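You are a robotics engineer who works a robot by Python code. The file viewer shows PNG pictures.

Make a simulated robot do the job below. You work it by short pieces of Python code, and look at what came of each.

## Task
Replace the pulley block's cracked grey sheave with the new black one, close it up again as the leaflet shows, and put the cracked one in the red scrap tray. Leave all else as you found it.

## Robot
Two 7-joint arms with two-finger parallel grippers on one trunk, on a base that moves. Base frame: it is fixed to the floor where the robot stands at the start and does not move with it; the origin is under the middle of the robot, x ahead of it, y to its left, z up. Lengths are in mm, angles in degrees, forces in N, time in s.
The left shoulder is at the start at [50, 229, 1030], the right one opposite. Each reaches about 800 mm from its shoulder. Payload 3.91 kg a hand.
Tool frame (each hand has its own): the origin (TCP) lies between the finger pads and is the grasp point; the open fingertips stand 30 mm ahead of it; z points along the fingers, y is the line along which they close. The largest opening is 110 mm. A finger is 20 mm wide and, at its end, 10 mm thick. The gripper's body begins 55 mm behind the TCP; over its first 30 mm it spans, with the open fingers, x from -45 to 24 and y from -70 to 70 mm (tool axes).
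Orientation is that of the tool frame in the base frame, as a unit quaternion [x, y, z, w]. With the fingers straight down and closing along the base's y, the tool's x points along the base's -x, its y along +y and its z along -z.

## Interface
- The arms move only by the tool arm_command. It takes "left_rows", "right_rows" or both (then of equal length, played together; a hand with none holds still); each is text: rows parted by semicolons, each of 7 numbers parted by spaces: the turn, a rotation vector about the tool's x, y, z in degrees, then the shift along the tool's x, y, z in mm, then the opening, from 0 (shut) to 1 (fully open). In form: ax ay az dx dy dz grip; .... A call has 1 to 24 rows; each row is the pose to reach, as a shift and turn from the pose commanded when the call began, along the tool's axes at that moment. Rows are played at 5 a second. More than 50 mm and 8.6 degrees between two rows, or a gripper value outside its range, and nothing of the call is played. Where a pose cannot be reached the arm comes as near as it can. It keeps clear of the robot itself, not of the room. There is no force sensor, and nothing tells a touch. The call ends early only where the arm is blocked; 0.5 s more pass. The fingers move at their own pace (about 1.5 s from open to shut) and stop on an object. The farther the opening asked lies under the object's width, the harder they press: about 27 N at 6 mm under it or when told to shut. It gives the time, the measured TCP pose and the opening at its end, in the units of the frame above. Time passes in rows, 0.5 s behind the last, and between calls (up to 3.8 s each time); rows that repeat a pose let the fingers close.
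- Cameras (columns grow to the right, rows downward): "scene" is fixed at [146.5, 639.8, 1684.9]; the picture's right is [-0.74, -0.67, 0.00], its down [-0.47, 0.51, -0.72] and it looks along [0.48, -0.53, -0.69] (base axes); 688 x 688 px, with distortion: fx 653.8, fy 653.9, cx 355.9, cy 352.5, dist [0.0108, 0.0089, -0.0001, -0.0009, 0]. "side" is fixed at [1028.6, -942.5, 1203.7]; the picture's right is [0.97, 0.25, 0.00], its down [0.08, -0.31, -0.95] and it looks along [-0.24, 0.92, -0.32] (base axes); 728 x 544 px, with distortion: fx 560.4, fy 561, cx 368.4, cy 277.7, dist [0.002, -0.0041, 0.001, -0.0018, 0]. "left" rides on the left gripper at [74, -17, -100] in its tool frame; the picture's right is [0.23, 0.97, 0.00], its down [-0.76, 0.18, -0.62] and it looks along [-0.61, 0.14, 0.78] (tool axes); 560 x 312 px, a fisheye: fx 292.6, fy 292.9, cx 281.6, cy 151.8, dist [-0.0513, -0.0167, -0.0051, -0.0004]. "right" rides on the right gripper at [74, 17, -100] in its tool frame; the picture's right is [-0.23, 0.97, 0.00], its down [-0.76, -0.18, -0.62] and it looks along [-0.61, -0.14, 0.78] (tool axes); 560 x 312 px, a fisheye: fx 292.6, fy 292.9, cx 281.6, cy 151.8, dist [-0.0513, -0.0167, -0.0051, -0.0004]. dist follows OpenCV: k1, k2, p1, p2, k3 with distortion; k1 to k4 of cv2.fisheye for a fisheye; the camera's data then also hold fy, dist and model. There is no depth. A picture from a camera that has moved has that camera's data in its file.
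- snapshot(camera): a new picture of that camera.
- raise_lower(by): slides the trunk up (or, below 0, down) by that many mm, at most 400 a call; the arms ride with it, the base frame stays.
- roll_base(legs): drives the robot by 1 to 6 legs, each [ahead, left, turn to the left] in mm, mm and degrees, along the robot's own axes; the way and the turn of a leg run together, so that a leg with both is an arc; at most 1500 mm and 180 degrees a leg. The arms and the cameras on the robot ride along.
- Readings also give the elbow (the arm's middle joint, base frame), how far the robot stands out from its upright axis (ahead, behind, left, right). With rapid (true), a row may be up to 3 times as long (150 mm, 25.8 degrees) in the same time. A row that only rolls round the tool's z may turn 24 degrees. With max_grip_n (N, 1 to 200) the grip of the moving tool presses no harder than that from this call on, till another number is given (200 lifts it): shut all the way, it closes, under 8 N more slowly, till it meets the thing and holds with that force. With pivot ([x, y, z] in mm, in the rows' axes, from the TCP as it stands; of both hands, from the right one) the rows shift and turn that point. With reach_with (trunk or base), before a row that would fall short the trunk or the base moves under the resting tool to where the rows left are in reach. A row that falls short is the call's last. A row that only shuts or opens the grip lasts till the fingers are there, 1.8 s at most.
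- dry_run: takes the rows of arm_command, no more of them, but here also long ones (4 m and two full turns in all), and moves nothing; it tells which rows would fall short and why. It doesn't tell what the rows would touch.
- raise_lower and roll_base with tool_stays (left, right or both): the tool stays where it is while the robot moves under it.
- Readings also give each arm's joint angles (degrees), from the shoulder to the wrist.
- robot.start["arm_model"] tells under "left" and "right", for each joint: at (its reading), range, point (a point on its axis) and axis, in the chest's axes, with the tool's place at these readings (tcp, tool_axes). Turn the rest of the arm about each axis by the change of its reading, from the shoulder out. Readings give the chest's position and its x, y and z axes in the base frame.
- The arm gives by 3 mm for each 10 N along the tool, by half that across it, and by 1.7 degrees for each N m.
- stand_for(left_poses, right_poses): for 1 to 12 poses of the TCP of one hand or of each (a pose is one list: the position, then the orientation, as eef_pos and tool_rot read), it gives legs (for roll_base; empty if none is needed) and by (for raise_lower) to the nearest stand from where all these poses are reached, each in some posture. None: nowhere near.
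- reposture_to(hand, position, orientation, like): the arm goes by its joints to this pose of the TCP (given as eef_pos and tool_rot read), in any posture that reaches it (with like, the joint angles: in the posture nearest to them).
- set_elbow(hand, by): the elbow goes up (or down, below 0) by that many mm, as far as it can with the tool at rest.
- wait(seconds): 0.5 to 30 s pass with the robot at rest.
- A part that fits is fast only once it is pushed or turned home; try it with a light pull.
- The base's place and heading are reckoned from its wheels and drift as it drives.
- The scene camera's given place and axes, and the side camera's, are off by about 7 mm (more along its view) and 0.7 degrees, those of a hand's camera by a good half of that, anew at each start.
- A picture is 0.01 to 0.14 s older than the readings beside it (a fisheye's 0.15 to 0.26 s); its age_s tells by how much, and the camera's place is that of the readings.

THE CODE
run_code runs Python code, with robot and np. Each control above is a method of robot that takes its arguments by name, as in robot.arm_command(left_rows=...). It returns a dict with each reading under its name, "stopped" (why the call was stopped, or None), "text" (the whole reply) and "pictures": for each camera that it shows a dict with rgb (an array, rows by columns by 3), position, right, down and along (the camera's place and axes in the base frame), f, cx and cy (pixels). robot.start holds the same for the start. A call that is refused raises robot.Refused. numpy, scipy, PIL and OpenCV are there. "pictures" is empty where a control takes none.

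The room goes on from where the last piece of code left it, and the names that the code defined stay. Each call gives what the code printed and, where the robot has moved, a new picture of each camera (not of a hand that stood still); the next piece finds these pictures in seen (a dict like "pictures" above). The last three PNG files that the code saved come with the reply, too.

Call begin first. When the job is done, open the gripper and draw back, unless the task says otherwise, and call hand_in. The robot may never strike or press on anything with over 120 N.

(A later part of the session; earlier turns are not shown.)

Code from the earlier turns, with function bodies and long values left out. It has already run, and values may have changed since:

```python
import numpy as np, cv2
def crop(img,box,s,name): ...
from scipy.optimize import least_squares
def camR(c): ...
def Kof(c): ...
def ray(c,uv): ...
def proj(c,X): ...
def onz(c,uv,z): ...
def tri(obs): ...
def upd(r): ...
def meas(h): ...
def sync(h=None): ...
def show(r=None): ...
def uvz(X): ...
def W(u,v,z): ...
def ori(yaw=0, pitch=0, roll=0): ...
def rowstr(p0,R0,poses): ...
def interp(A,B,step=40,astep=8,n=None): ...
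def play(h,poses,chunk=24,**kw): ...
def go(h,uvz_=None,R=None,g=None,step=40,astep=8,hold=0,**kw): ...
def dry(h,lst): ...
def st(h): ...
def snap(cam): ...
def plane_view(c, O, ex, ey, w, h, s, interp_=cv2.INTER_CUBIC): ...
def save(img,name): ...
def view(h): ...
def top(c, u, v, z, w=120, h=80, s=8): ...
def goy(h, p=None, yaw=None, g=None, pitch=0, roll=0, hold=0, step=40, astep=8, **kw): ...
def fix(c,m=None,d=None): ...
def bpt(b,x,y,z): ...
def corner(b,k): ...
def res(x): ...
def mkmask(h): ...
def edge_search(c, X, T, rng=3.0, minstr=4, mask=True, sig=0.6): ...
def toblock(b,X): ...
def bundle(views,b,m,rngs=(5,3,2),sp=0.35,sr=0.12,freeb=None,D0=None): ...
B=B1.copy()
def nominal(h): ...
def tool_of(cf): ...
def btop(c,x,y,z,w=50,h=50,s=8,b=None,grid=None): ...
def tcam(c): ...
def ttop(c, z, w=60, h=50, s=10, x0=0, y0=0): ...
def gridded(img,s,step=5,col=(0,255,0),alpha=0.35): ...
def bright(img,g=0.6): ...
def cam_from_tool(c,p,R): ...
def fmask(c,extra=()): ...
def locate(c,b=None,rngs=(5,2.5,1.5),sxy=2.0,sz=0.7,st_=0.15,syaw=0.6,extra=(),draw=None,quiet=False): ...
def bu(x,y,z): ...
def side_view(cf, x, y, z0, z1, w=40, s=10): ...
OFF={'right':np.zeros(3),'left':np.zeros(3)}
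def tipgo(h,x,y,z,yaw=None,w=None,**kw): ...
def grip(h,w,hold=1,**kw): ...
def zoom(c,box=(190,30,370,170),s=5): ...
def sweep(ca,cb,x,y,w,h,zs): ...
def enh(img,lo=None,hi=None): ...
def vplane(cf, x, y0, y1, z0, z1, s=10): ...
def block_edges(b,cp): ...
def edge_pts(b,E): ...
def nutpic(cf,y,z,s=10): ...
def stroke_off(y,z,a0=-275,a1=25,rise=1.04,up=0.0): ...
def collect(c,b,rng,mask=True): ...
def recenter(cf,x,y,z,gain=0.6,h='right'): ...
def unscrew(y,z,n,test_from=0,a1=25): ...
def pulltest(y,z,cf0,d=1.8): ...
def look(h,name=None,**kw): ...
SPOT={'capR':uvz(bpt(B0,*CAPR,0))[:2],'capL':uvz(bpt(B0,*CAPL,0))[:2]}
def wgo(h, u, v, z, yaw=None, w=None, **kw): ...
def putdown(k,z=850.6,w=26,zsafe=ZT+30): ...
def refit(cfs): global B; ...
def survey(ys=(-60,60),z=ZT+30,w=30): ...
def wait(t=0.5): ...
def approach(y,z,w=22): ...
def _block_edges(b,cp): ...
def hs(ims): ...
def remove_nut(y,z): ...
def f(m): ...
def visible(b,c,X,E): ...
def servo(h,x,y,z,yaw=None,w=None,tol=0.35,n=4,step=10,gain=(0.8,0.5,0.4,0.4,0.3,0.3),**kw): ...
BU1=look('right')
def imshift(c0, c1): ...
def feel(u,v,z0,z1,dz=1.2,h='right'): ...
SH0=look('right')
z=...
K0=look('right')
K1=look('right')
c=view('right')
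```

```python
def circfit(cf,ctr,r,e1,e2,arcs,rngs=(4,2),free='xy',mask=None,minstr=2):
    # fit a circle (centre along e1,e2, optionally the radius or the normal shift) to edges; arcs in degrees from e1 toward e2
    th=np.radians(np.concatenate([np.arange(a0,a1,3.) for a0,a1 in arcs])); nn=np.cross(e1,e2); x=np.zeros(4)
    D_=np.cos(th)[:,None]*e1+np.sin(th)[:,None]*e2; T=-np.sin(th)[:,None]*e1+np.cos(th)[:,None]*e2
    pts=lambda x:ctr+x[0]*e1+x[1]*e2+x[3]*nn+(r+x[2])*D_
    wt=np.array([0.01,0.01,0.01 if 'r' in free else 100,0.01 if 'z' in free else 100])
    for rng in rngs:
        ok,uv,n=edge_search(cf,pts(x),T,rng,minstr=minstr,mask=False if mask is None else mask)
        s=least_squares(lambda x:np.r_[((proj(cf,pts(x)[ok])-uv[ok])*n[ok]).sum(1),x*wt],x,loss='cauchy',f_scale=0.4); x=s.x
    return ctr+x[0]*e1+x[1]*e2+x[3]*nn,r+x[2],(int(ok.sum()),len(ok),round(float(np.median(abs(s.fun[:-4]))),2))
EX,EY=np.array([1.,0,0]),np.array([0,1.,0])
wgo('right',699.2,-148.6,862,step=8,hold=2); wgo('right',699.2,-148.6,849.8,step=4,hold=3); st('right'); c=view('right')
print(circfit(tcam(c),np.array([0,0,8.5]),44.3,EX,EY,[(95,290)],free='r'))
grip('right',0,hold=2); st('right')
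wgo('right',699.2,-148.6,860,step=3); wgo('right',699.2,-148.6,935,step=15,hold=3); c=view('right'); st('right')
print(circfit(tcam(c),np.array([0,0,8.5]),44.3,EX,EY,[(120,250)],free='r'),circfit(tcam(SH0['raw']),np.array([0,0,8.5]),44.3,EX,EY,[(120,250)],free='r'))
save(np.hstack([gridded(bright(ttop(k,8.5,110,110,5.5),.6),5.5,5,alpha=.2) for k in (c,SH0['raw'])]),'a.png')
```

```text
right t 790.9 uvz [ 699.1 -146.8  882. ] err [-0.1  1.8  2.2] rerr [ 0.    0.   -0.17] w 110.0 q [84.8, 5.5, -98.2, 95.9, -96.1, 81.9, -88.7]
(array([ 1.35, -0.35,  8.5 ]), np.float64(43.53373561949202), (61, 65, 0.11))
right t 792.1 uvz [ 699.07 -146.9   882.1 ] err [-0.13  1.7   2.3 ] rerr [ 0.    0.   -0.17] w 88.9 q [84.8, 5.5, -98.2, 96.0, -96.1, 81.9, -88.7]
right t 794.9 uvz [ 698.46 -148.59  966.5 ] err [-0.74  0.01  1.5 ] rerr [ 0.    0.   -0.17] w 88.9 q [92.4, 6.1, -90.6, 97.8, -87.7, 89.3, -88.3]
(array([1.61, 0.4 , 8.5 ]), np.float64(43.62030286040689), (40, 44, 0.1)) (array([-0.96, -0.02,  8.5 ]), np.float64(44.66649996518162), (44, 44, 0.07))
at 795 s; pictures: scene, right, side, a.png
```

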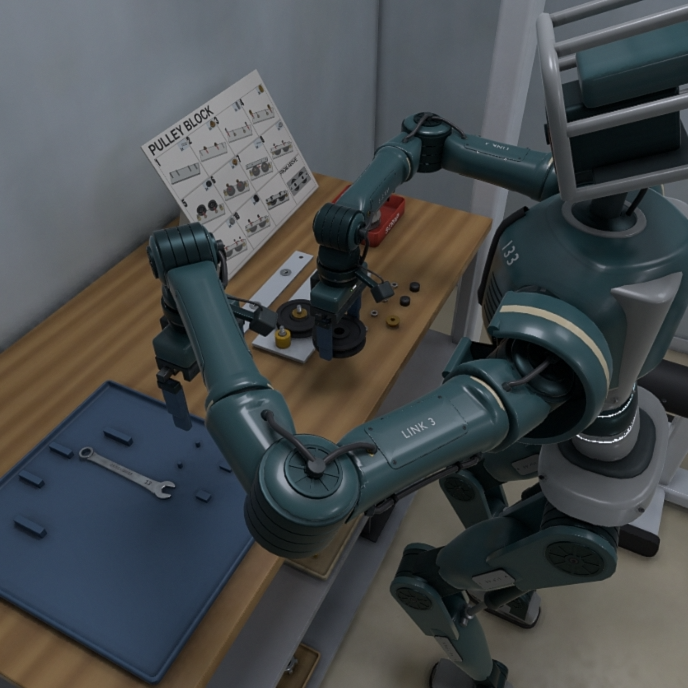

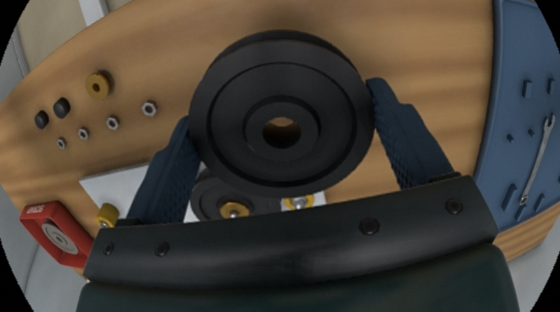

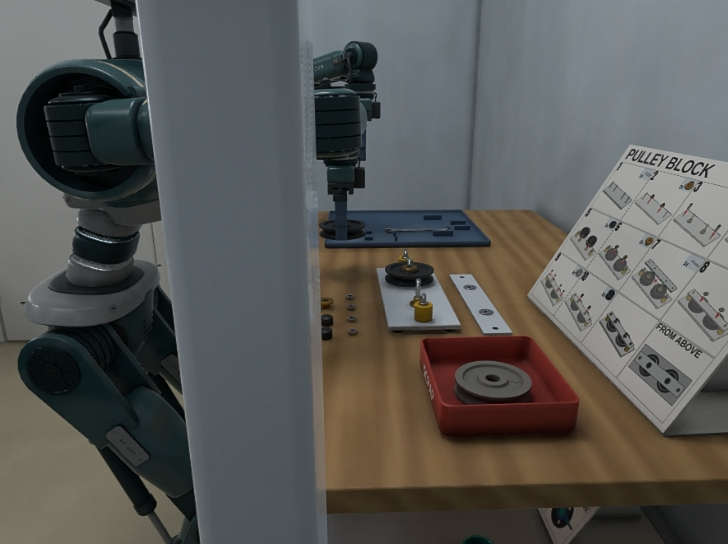

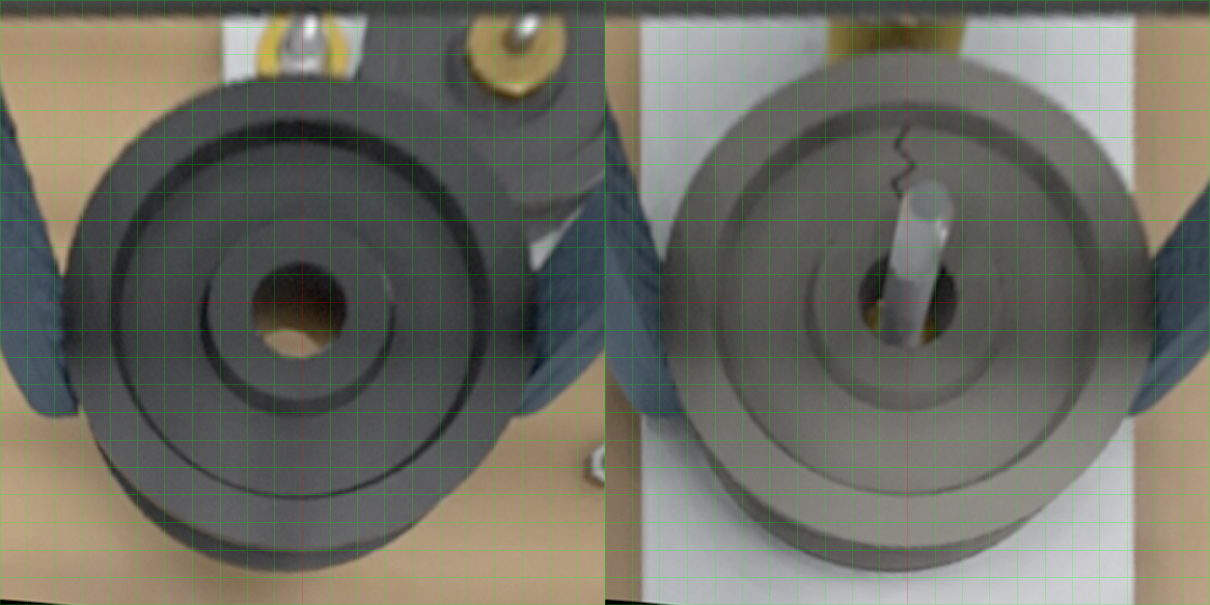

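```python
tipgo('right',0.5,-60.5,935,-90,step=25,hold=3)
cf=servo('right',0.5,-60.5,916,n=4,tol=0.4)
cf=servo('right',0.5,-60.5,883,n=5,tol=0.3,step=4); st('right')
save(np.hstack([gridded(bright(ttop(cf,11.1,50,50,11),.6),11,2,alpha=.2),gridded(bright(ttop(cf,30+cf['tip'][2]-907.5,50,50,11),.6),11,2,alpha=.2)]),'a.png')
```

```text
loc tip [  0.12 -59.13 916.33] yaw -89.97 tilt [-0.05  0.01] off [-0.21  0.53  1.82] n 28 / 31 med 0.10 sd [0.38 0.71 0.33]
  loc tip [  0.91 -60.18 915.54] yaw -90.09 tilt [-0.07  0.  ] off [0.28 0.59 1.29] n 28 / 29 med 0.09 sd [0.33 0.72 0.3 ]
  loc tip [  0.91 -60.17 915.58] yaw -90.08 tilt [-0.06 -0.  ] off [0.48 0.76 1.11] n 28 / 29 med 0.09 sd [0.33 0.71 0.29]
  loc tip [  0.87 -60.24 915.68] yaw -90.18 tilt [-0.05 -0.01] off [0.59 0.83 1.04] n 29 / 29 med 0.09 sd [0.32 0.69 0.27]
  loc tip [  0.43 -61.86 882.6 ] yaw -90.01 tilt [-0.07 -0.02] off [ 0.2  -0.79  0.95] n 45 / 46 med 0.08 sd [0.22 0.4  0.18]
  loc tip [  1.   -60.35 882.44] yaw -89.97 tilt [-0.06 -0.05] off [ 0.69 -0.35  0.47] n 48 / 48 med 0.06 sd [0.21 0.38 0.17]
  loc tip [  1.13 -60.36 883.13] yaw -89.92 tilt [-0.05 -0.06] off [ 1.07 -0.27  0.89] n 45 / 49 med 0.09 sd [0.22 0.4  0.18]
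  loc tip [  0.24 -61.02 882.78] yaw -89.99 tilt [-0.04 -0.04] off [ 0.43 -0.9   0.59] n 42 / 45 med 0.06 sd [0.22 0.4  0.18]
  loc tip [  0.16 -61.   882.66] yaw -89.98 tilt [-0.04 -0.06] off [ 0.26 -1.07  0.38] n 44 / 45 med 0.07 sd [0.22 0.39 0.17]
right t 806.1 uvz [ 823.69 -343.38  912.4 ] err [-0.52  0.32  0.12] rerr [-0.07  0.09  0.07] w 88.9 q [87.7, 32.4, -94.7, 90.0, -91.9, 84.2, -33.3]
at 806 s; pictures: scene, right, side, a.png
```

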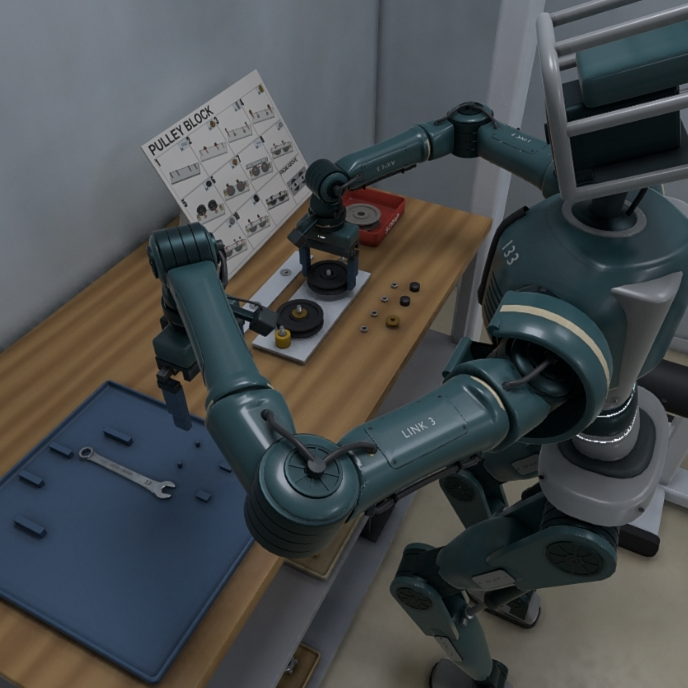

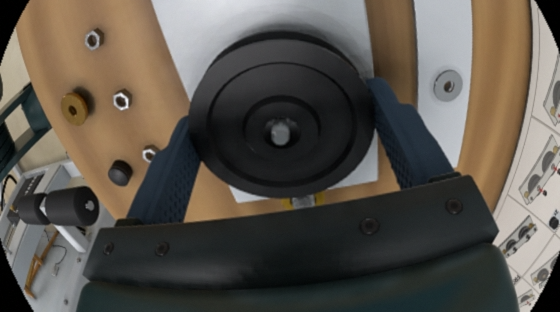

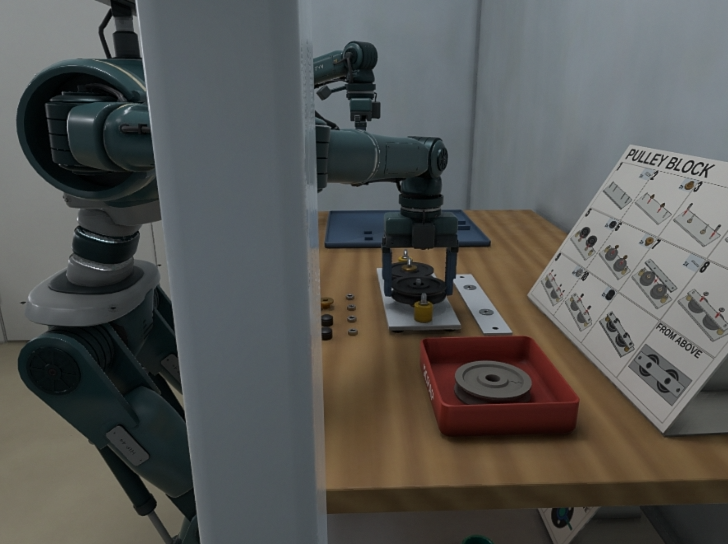

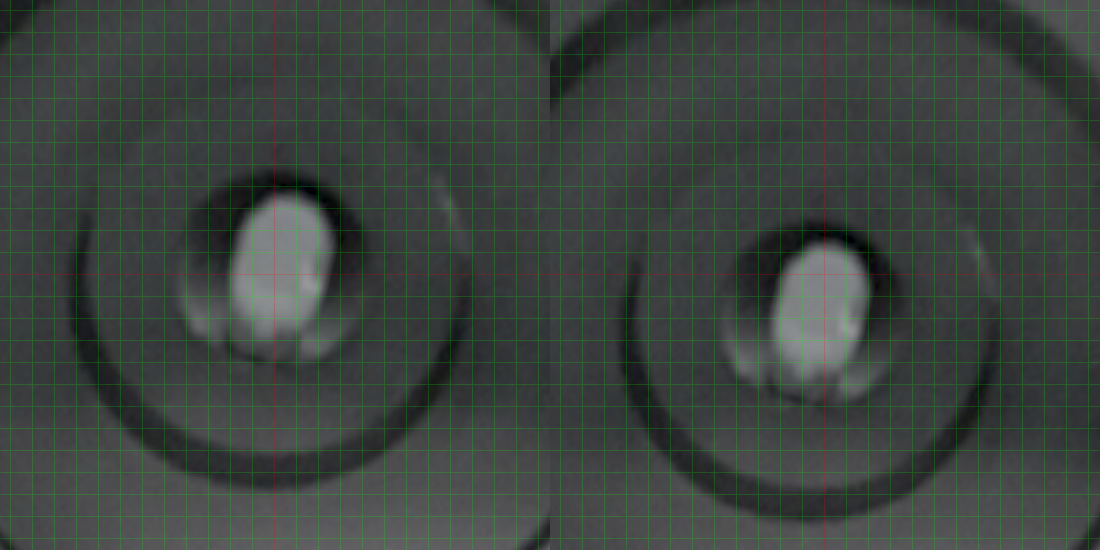

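```python
def descend(x,y,z0,z1,dz=1.5,lag=1.5,h='right',**kw):
    z=z0
    while z>z1+1e-6:
        z=max(z-dz,z1); tipgo(h,x,y,z,step=1,hold=1); cf=look(h,quiet=True,sz=2,**kw); print('cmd %.1f'%z,'tip',cf['tip'],'tilt',cf['tilt'],'yaw %.2f'%cf['yaw'])
        if cf['tip'][2]-z>lag: print('lagging'); return z,cf
    return z,cf
z,cf=descend(0.5,-60.5,883,866.0)
save(zoom(cf['raw'],(180,20,390,210),4),'a.png')
```

```text
cmd 881.5 tip [  0.21 -60.94 882.74] tilt [-0.04 -0.05] yaw -89.99
cmd 880.0 tip [ -0.23 -61.19 881.13] tilt [-0.06 -0.03] yaw -89.93
cmd 878.5 tip [ -0.16 -61.01 880.16] tilt [-0.06 -0.07] yaw -89.95
lagging
at 808 s; pictures: scene, right, side, a.png
```

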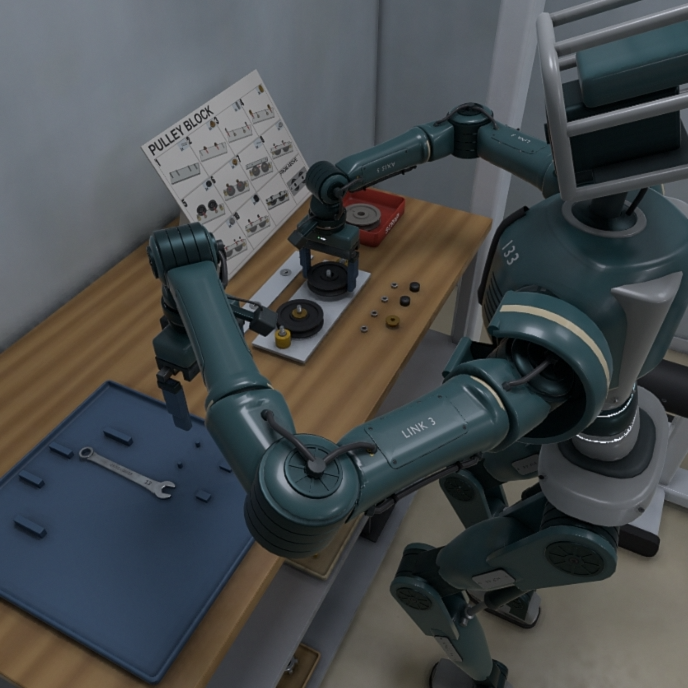

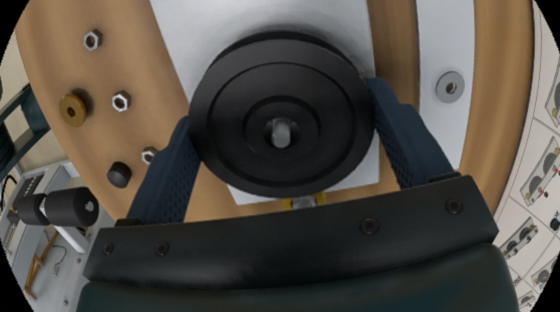

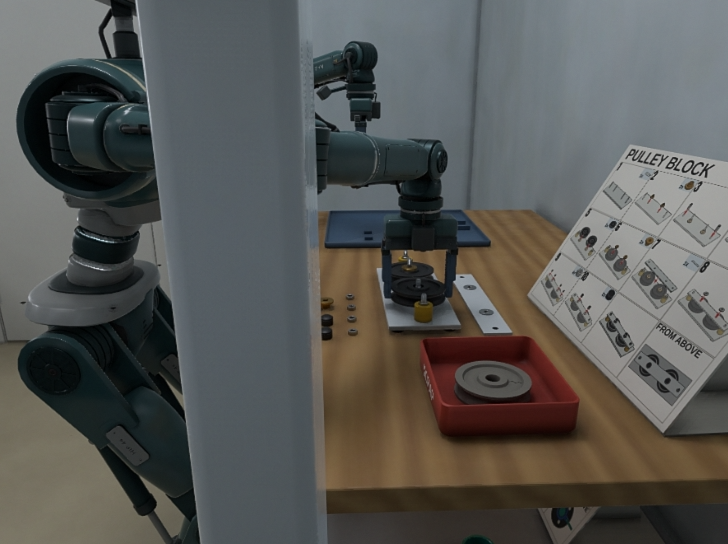

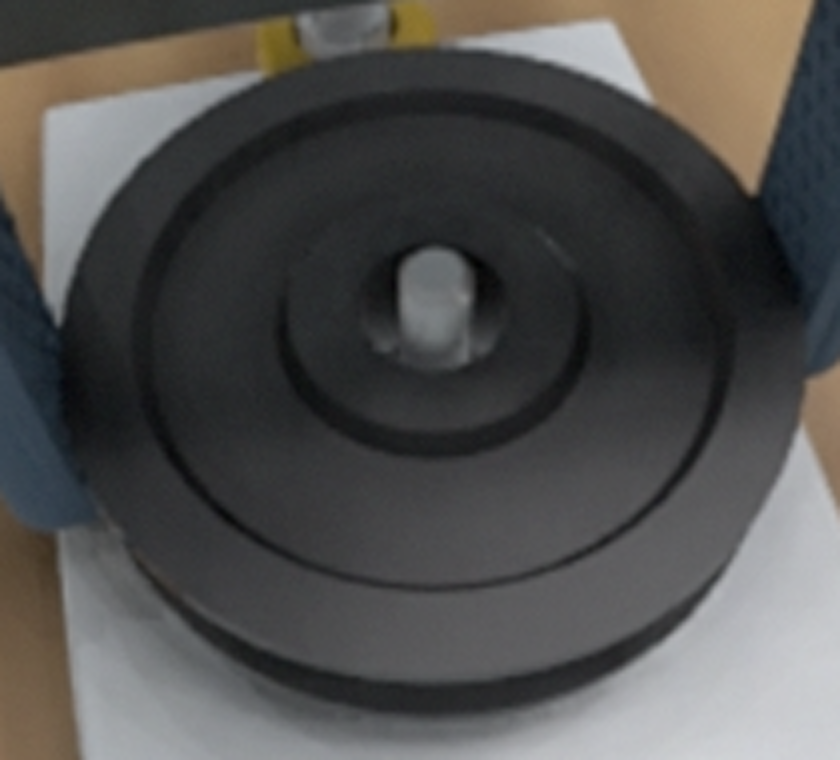

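```python
OFF['right']+=np.array([-0.5,-0.4,0.8])
z,cf=descend(0.5,-60.5,880.0,865.5,dz=1.5,lag=2.6)
save(zoom(cf['raw'],(180,20,390,210),4),'a.png')
```

```text
cmd 878.5 tip [  0.63 -61.02 878.8 ] tilt [-0.05  0.  ] yaw -90.00
cmd 877.0 tip [  0.61 -60.18 878.06] tilt [-0.    0.05] yaw -89.96
cmd 875.5 tip [  0.63 -59.52 877.86] tilt [-0.02  0.05] yaw -89.91
cmd 874.0 tip [  0.38 -59.34 874.56] tilt [-0.08  0.01] yaw -89.89
cmd 872.5 tip [  0.28 -59.   872.64] tilt [-0.05 -0.01] yaw -89.97
cmd 871.0 tip [  0.4  -59.06 871.58] tilt [-0.08 -0.02] yaw -89.89
cmd 869.5 tip [  0.29 -59.38 870.57] tilt [-0.08  0.09] yaw -89.98
cmd 868.0 tip [  0.32 -59.1  869.54] tilt [-0.    0.05] yaw -89.95
cmd 866.5 tip [  0.33 -58.76 869.51] tilt [0.07 0.  ] yaw -89.97
lagging
at 815 s; pictures: scene, right, side, a.png
```

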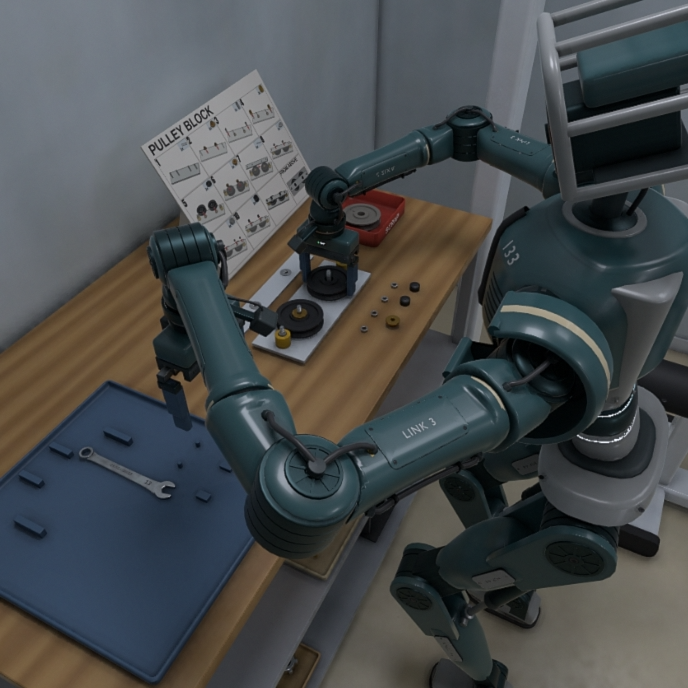

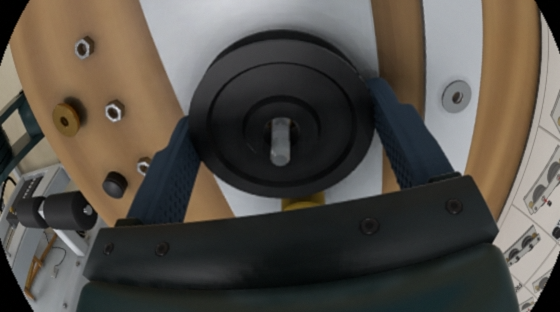

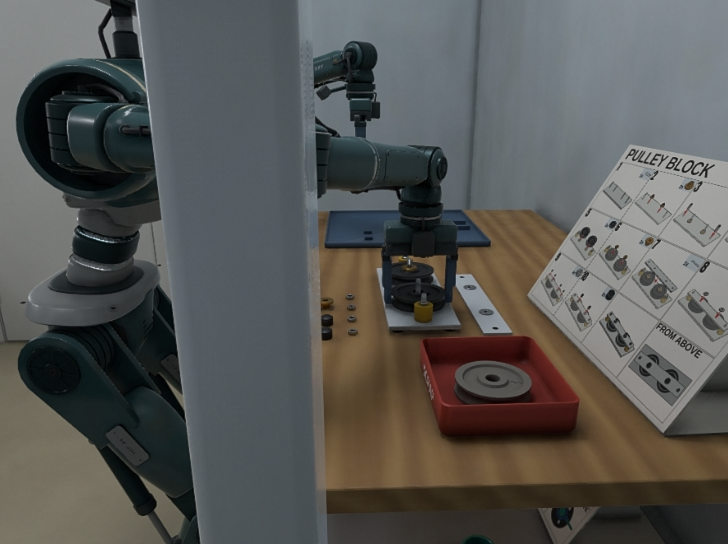

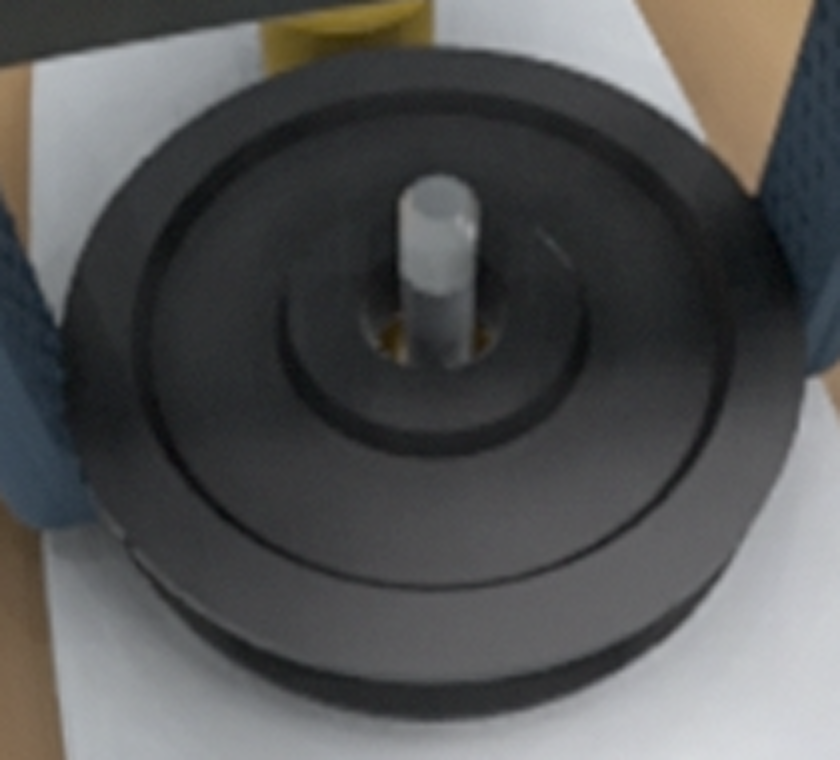

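```python
tipgo('right',0.5,-60.5,868.6,step=1,hold=1); grip('right',110,hold=2)
tipgo('right',0,-60,895,step=6,hold=2); N1=look('right')
tipgo('right',0,-60,915,step=8); tipgo('right',0,-60,933,0,hold=4); N0=look('right')
bx=bpt(B,1,0,0)-bpt(B,0,0,0); by=bpt(B,0,1,0)-bpt(B,0,0,0)
def bcirc(cf,x,y,z,r,arcs,free='r',**kw):
    p,r_,inf=circfit(cf,bpt(B,x,y,z),r,bx,by,arcs,free=free,mask=fmask(cf),**kw); print('   circ',toblock(B,p)[0],'r %.2f'%r_,inf); return toblock(B,p)[0],r_
print('new'); bcirc(N1,0,-60,887.7,44.3,[(170,370)]); bcirc(N0,0,-60,887.7,44.3,[(-100,100)])
print('other black'); bcirc(N0,0,60,887.7,44.3,[(-50,140)])
sd_=snap('side'); crop(sd_['rgb'],(375,245,465,335),9,'b.png')
save(np.hstack([gridded(bright(btop(c,0,-60,887.7,44,44,12),.6),12,2,alpha=.2) for c in (N0,N1)]),'a.png')
```

```text
loc tip [ -0.25 -60.28 894.16] yaw -89.96 tilt [-0.05  0.01] off [-0.15 -1.29  0.68] n 66 / 66 med 0.08 sd [0.23 0.35 0.17]
  loc tip [  0.27 -59.55 933.05] yaw -0.05 tilt [-0.02  0.11] off [ 0.33 -0.61  1.57] n 49 / 49 med 0.09 sd [0.43 0.41 0.31]
new
   circ [  0.31 -60.71 887.7 ] r 44.66 (67, 67, 0.07)
   circ [ -0.06 -60.93 887.7 ] r 44.79 (67, 67, 0.09)
other black
   circ [ -0.05  59.84 887.7 ] r 44.55 (45, 64, 0.07)
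at 822 s; pictures: scene, right, side, b.png, a.png
```

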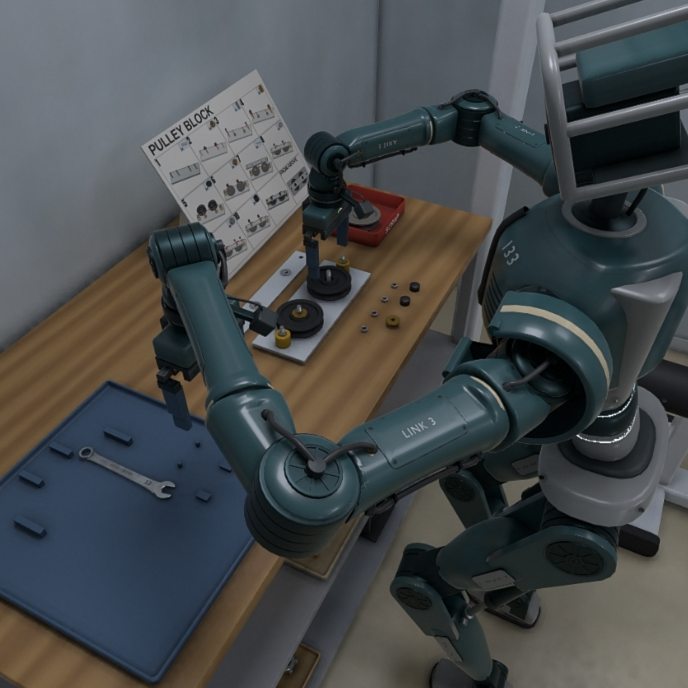

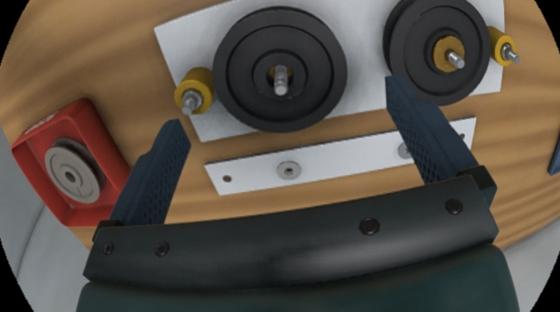

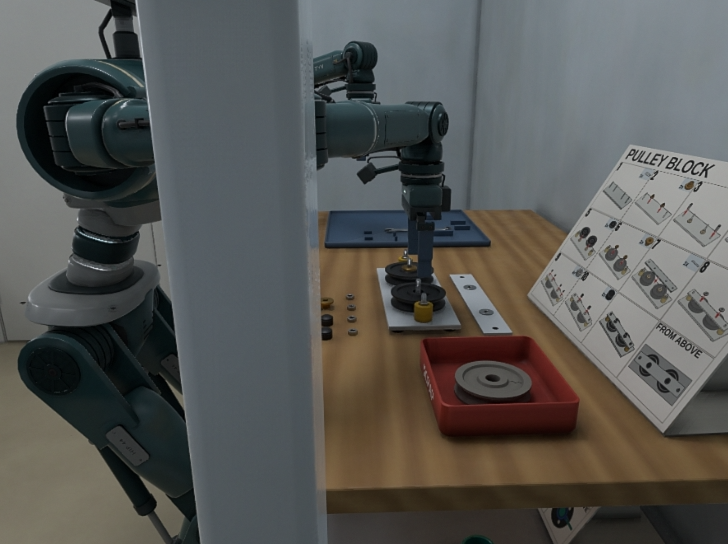

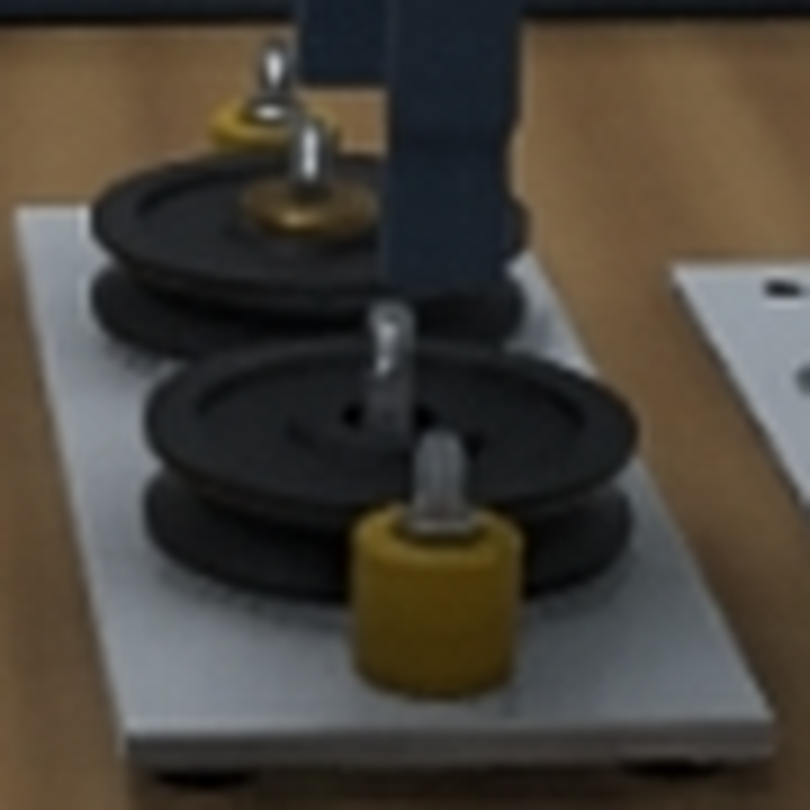

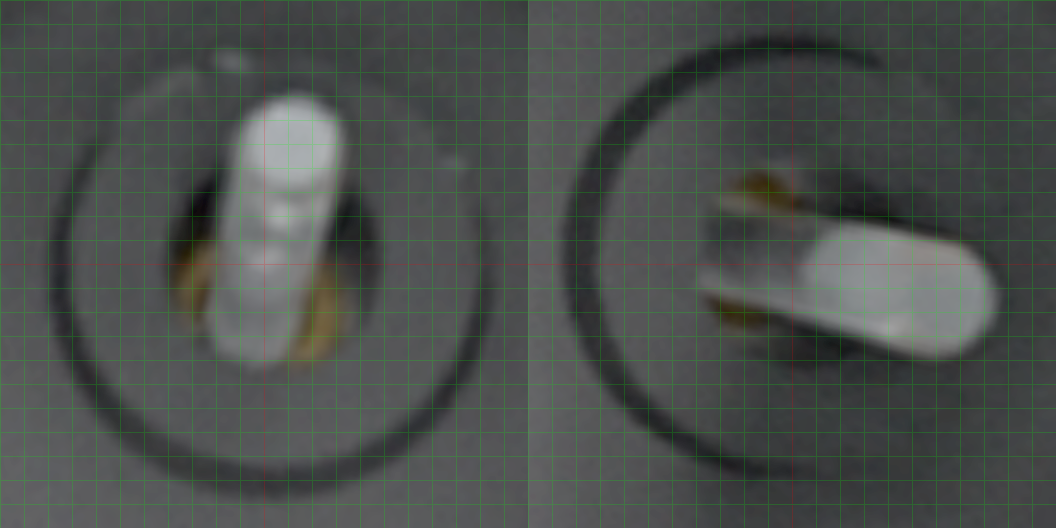

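```python
u_,v_=SPOT['bush']
wgo('right',u_,v_,933,0,w=40,step=30); wgo('right',u_,v_,872,step=15,hold=4); c=view('right'); st('right')
def flange(c,z): 
    p,r_,inf=circfit(tcam(c),np.array([0,0,z]),13.8,EX,EY,[(0,360)],free='r',mask=fmask(c)); print('  flange',p,'r %.2f'%r_,inf); return p,r_
p,r_=flange(c,30+873-863.7)
u_-=p[0]; v_+=p[1]
wgo('right',u_,v_,859.3,step=4,hold=3); c=view('right'); st('right'); p,r_=flange(c,26.7)
print('ref'); flange(BU1['raw'],27)
save(gridded(bright(ttop(c,26.7,50,50,11),.8),11,2,alpha=.2),'a.png')
```

```text
right t 825.9 uvz [ 669.31 -314.24  904.4 ] err [-0.69  0.76  2.4 ] rerr [-0.26 -0.19 -0.06] w 40.6 q [86.9, 38.0, -97.3, 124.3, -97.4, 83.9, -93.2]
  flange [-0.79  0.5  39.3 ] r 13.73 (120, 120, 0.22)
right t 827.4 uvz [ 670.45 -314.26  889.9 ] err [-0.34  0.24  0.6 ] rerr [-0.26 -0.19 -0.06] w 40.6 q [84.6, 37.5, -99.0, 123.1, -100.6, 82.3, -93.4]
  flange [ 0.28 -0.49 26.7 ] r 13.83 (120, 120, 0.23)
ref
  flange [-0.01  0.45 27.  ] r 14.16 (60, 120, 0.21)
at 827 s; pictures: scene, right, side, a.png
```

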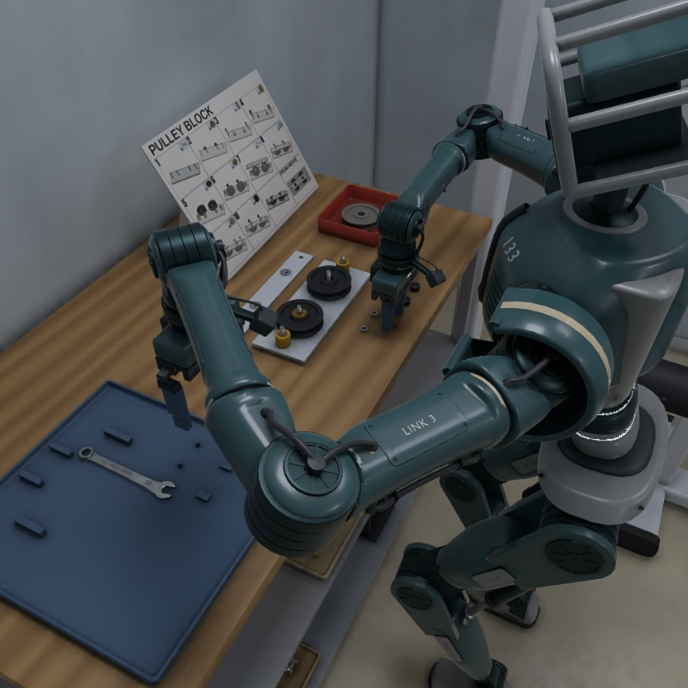

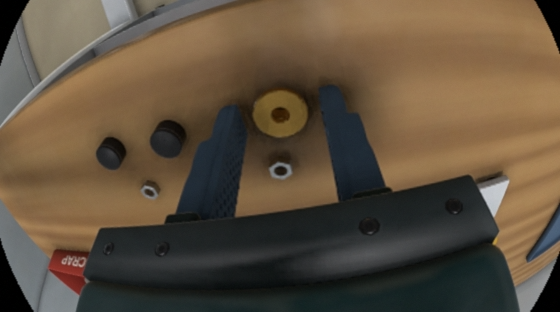

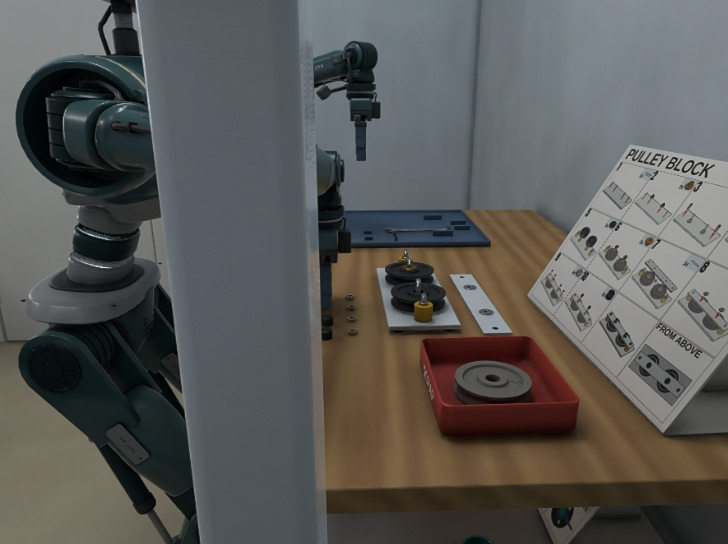

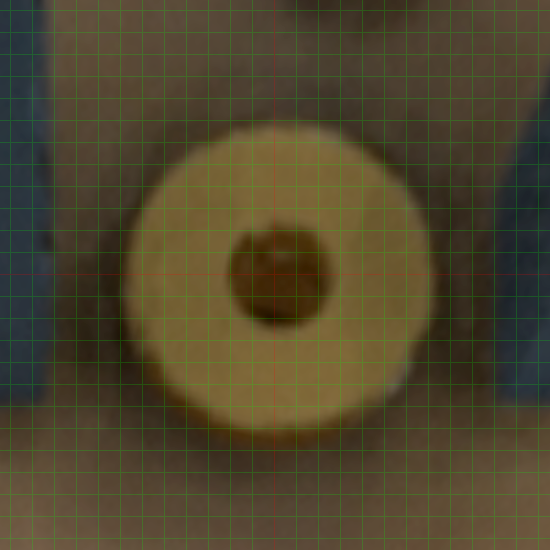

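```python
wgo('right',u_,v_-0.3,858.8,step=1,hold=1); grip('right',0,hold=2); st('right')
wgo('right',u_,v_,870,step=3); wgo('right',u_,v_,935,step=15,hold=1)
tipgo('right',0,-60.4,935,0,step=25,hold=3); cf=look('right')
def hole(c,z,r=4.7):
    p,r_,inf=circfit(tcam(c),np.array([0,0,z]),r,EX,EY,[(0,360)],free='r',rngs=(3,2)); print('  hole',p,'r %.2f'%r_,inf); return p,r_
hp,_=hole(cf['raw'],26.4); hole(BU1['raw'],27)
save(np.hstack([gridded(bright(ttop(k,z,50,50,11),.8),11,2,alpha=.2) for k,z in ((cf['raw'],26.4),(BU1['raw'],27))]),'a.png')
```

```text
right t 829.1 uvz [ 670.52 -314.39  890.  ] err [-0.27  0.42  1.2 ] rerr [-0.26 -0.19 -0.06] w 26.8 q [84.6, 37.6, -99.0, 123.1, -100.5, 82.3, -93.4]
  loc tip [ -0.53 -59.36 936.26] yaw 0.14 tilt [0.01 0.17] off [-0.49 -0.06  2.77] n 43 / 43 med 0.08 sd [0.45 0.43 0.32]
  hole [ 0.31  0.04 26.4 ] r 4.63 (120, 120, 0.16)
  hole [-1.37 -0.05 27.  ] r 4.69 (120, 120, 0.17)
at 834 s; pictures: scene, right, side, a.png
```

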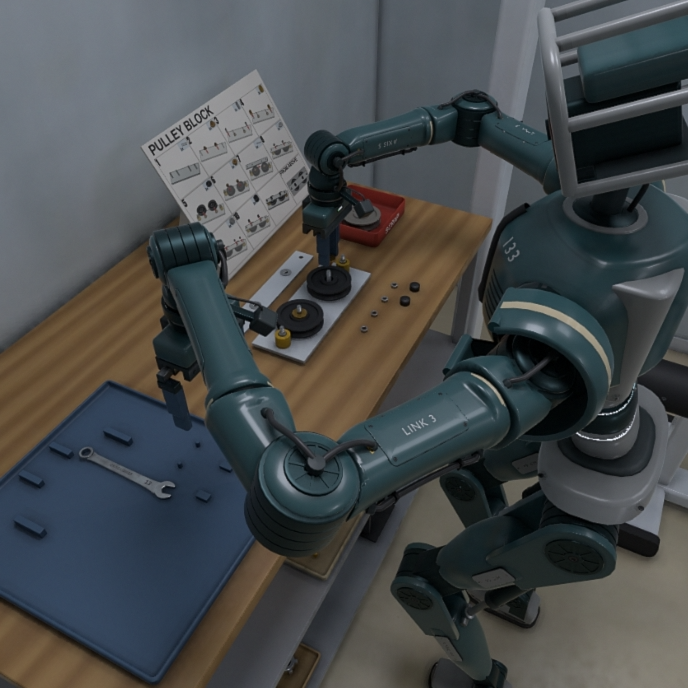

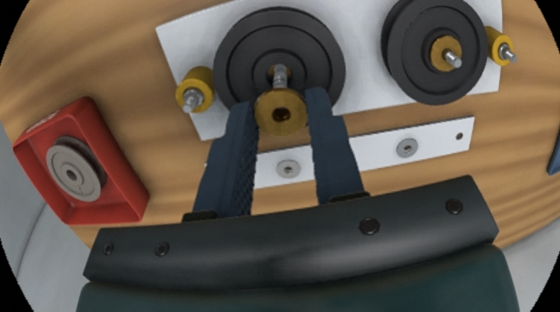

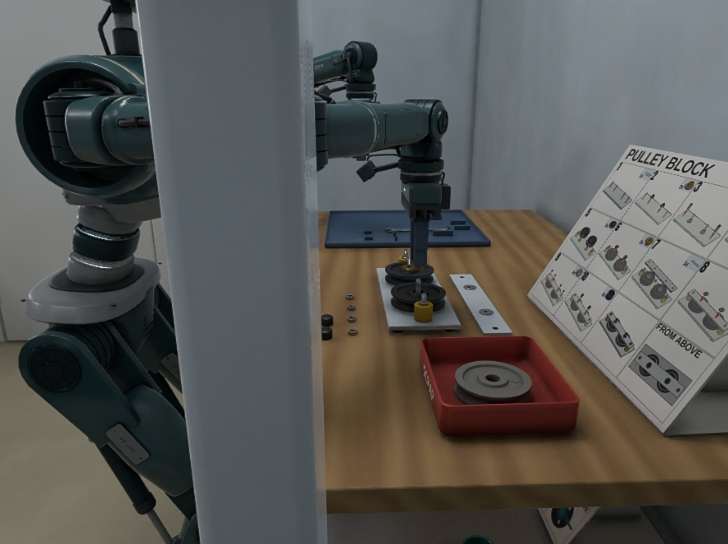

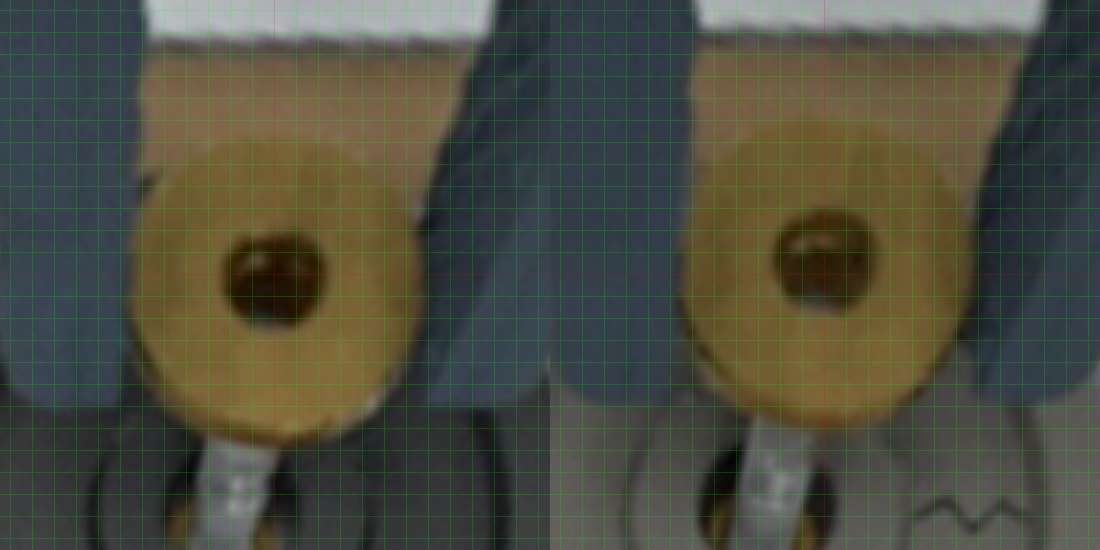

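```python
cf=servo('right',0.4,-60.2,922,n=5,tol=0.35)
z,cf=descend(0.4,-60.2,922,902,dz=2,lag=2.6)
hole(cf['raw'],26.4); save(zoom(cf['raw'],s=4),'a.png')
```

```text
loc tip [  0.04 -59.69 921.34] yaw 0.09 tilt [-0.    0.15] off [-0.31 -0.58  0.86] n 42 / 42 med 0.10 sd [0.43 0.4  0.31]
  loc tip [  0.5  -60.35 921.98] yaw 0.08 tilt [0.01 0.15] off [-0.14 -0.83  0.97] n 42 / 42 med 0.08 sd [0.43 0.4  0.31]
cmd 920.0 tip [  1.52 -60.21 921.15] tilt [0.   0.19] yaw 0.03
cmd 918.0 tip [  1.12 -59.95 919.39] tilt [-0.02  0.14] yaw 0.06
cmd 916.0 tip [  1.3  -60.53 917.11] tilt [0.   0.14] yaw 0.05
cmd 914.0 tip [  1.05 -60.34 915.6 ] tilt [0.01 0.15] yaw 0.06
cmd 912.0 tip [  0.96 -60.27 913.64] tilt [-0.01  0.13] yaw 0.04
cmd 910.0 tip [  1.07 -60.37 910.97] tilt [0.01 0.15] yaw 0.07
cmd 908.0 tip [  0.92 -60.28 909.29] tilt [0.01 0.15] yaw 0.05
cmd 906.0 tip [  1.1  -60.47 906.76] tilt [0.01 0.13] yaw 0.07
cmd 904.0 tip [  0.85 -60.24 904.87] tilt [-0.01  0.13] yaw 0.07
cmd 902.0 tip [  0.76 -60.21 902.98] tilt [-0.02  0.14] yaw 0.04
  hole [ 0.19 -0.16 26.4 ] r 3.03 (120, 120, 0.14)
at 842 s; pictures: scene, right, side, a.png
```

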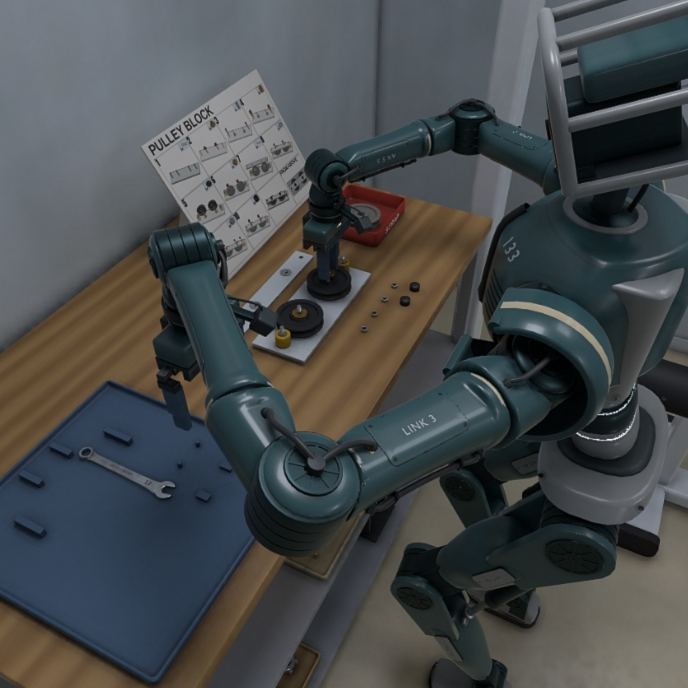

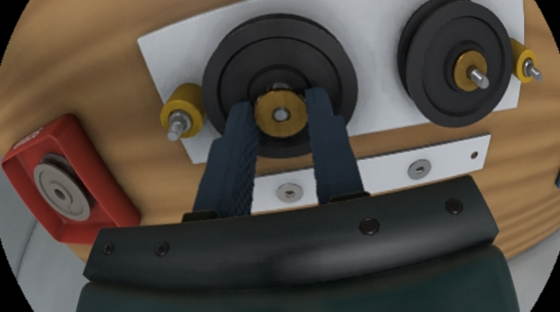

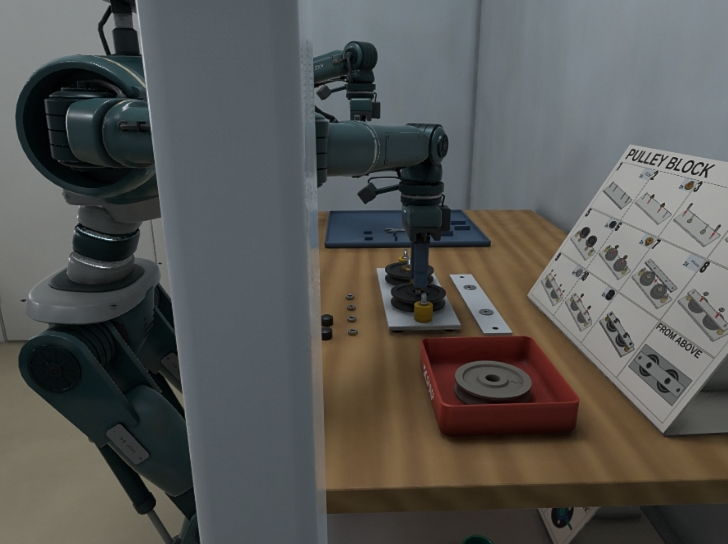

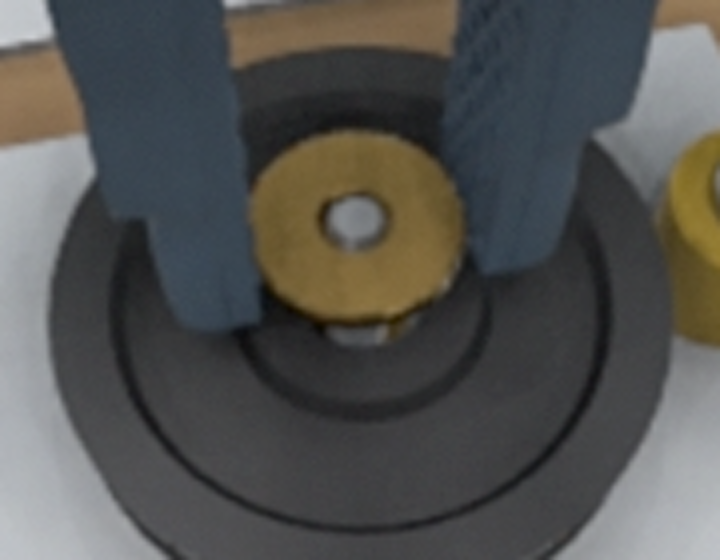

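```python
OFF['right'][2]+=0.8
z,cf=descend(0.3,-60.6,902,885.5,dz=1.5,lag=2.0)
save(zoom(cf['raw'],s=4),'a.png')
```

```text
cmd 900.5 tip [  0.04 -60.18 900.44] tilt [-0.    0.14] yaw 0.03
cmd 899.0 tip [  0.62 -60.54 899.1 ] tilt [0.01 0.2 ] yaw 0.12
cmd 897.5 tip [  0.47 -60.25 898.48] tilt [0.   0.22] yaw -0.02
cmd 896.0 tip [  0.81 -60.53 896.14] tilt [0.02 0.18] yaw 0.08
cmd 894.5 tip [  0.66 -60.33 894.9 ] tilt [0.   0.15] yaw 0.01
cmd 893.0 tip [  0.69 -60.58 893.04] tilt [0.01 0.19] yaw 0.07
cmd 891.5 tip [  0.49 -60.06 892.08] tilt [-0.12  0.16] yaw -0.00
cmd 890.0 tip [  0.53 -60.07 890.7 ] tilt [-0.17  0.17] yaw -0.04
cmd 888.5 tip [  0.48 -60.27 888.56] tilt [-0.11  0.09] yaw -0.04
cmd 887.0 tip [  0.57 -60.49 887.89] tilt [0.02 0.21] yaw 0.09
cmd 885.5 tip [  0.64 -60.56 887.84] tilt [0.04 0.18] yaw 0.06
lagging
at 850 s; pictures: scene, right, side, a.png
```

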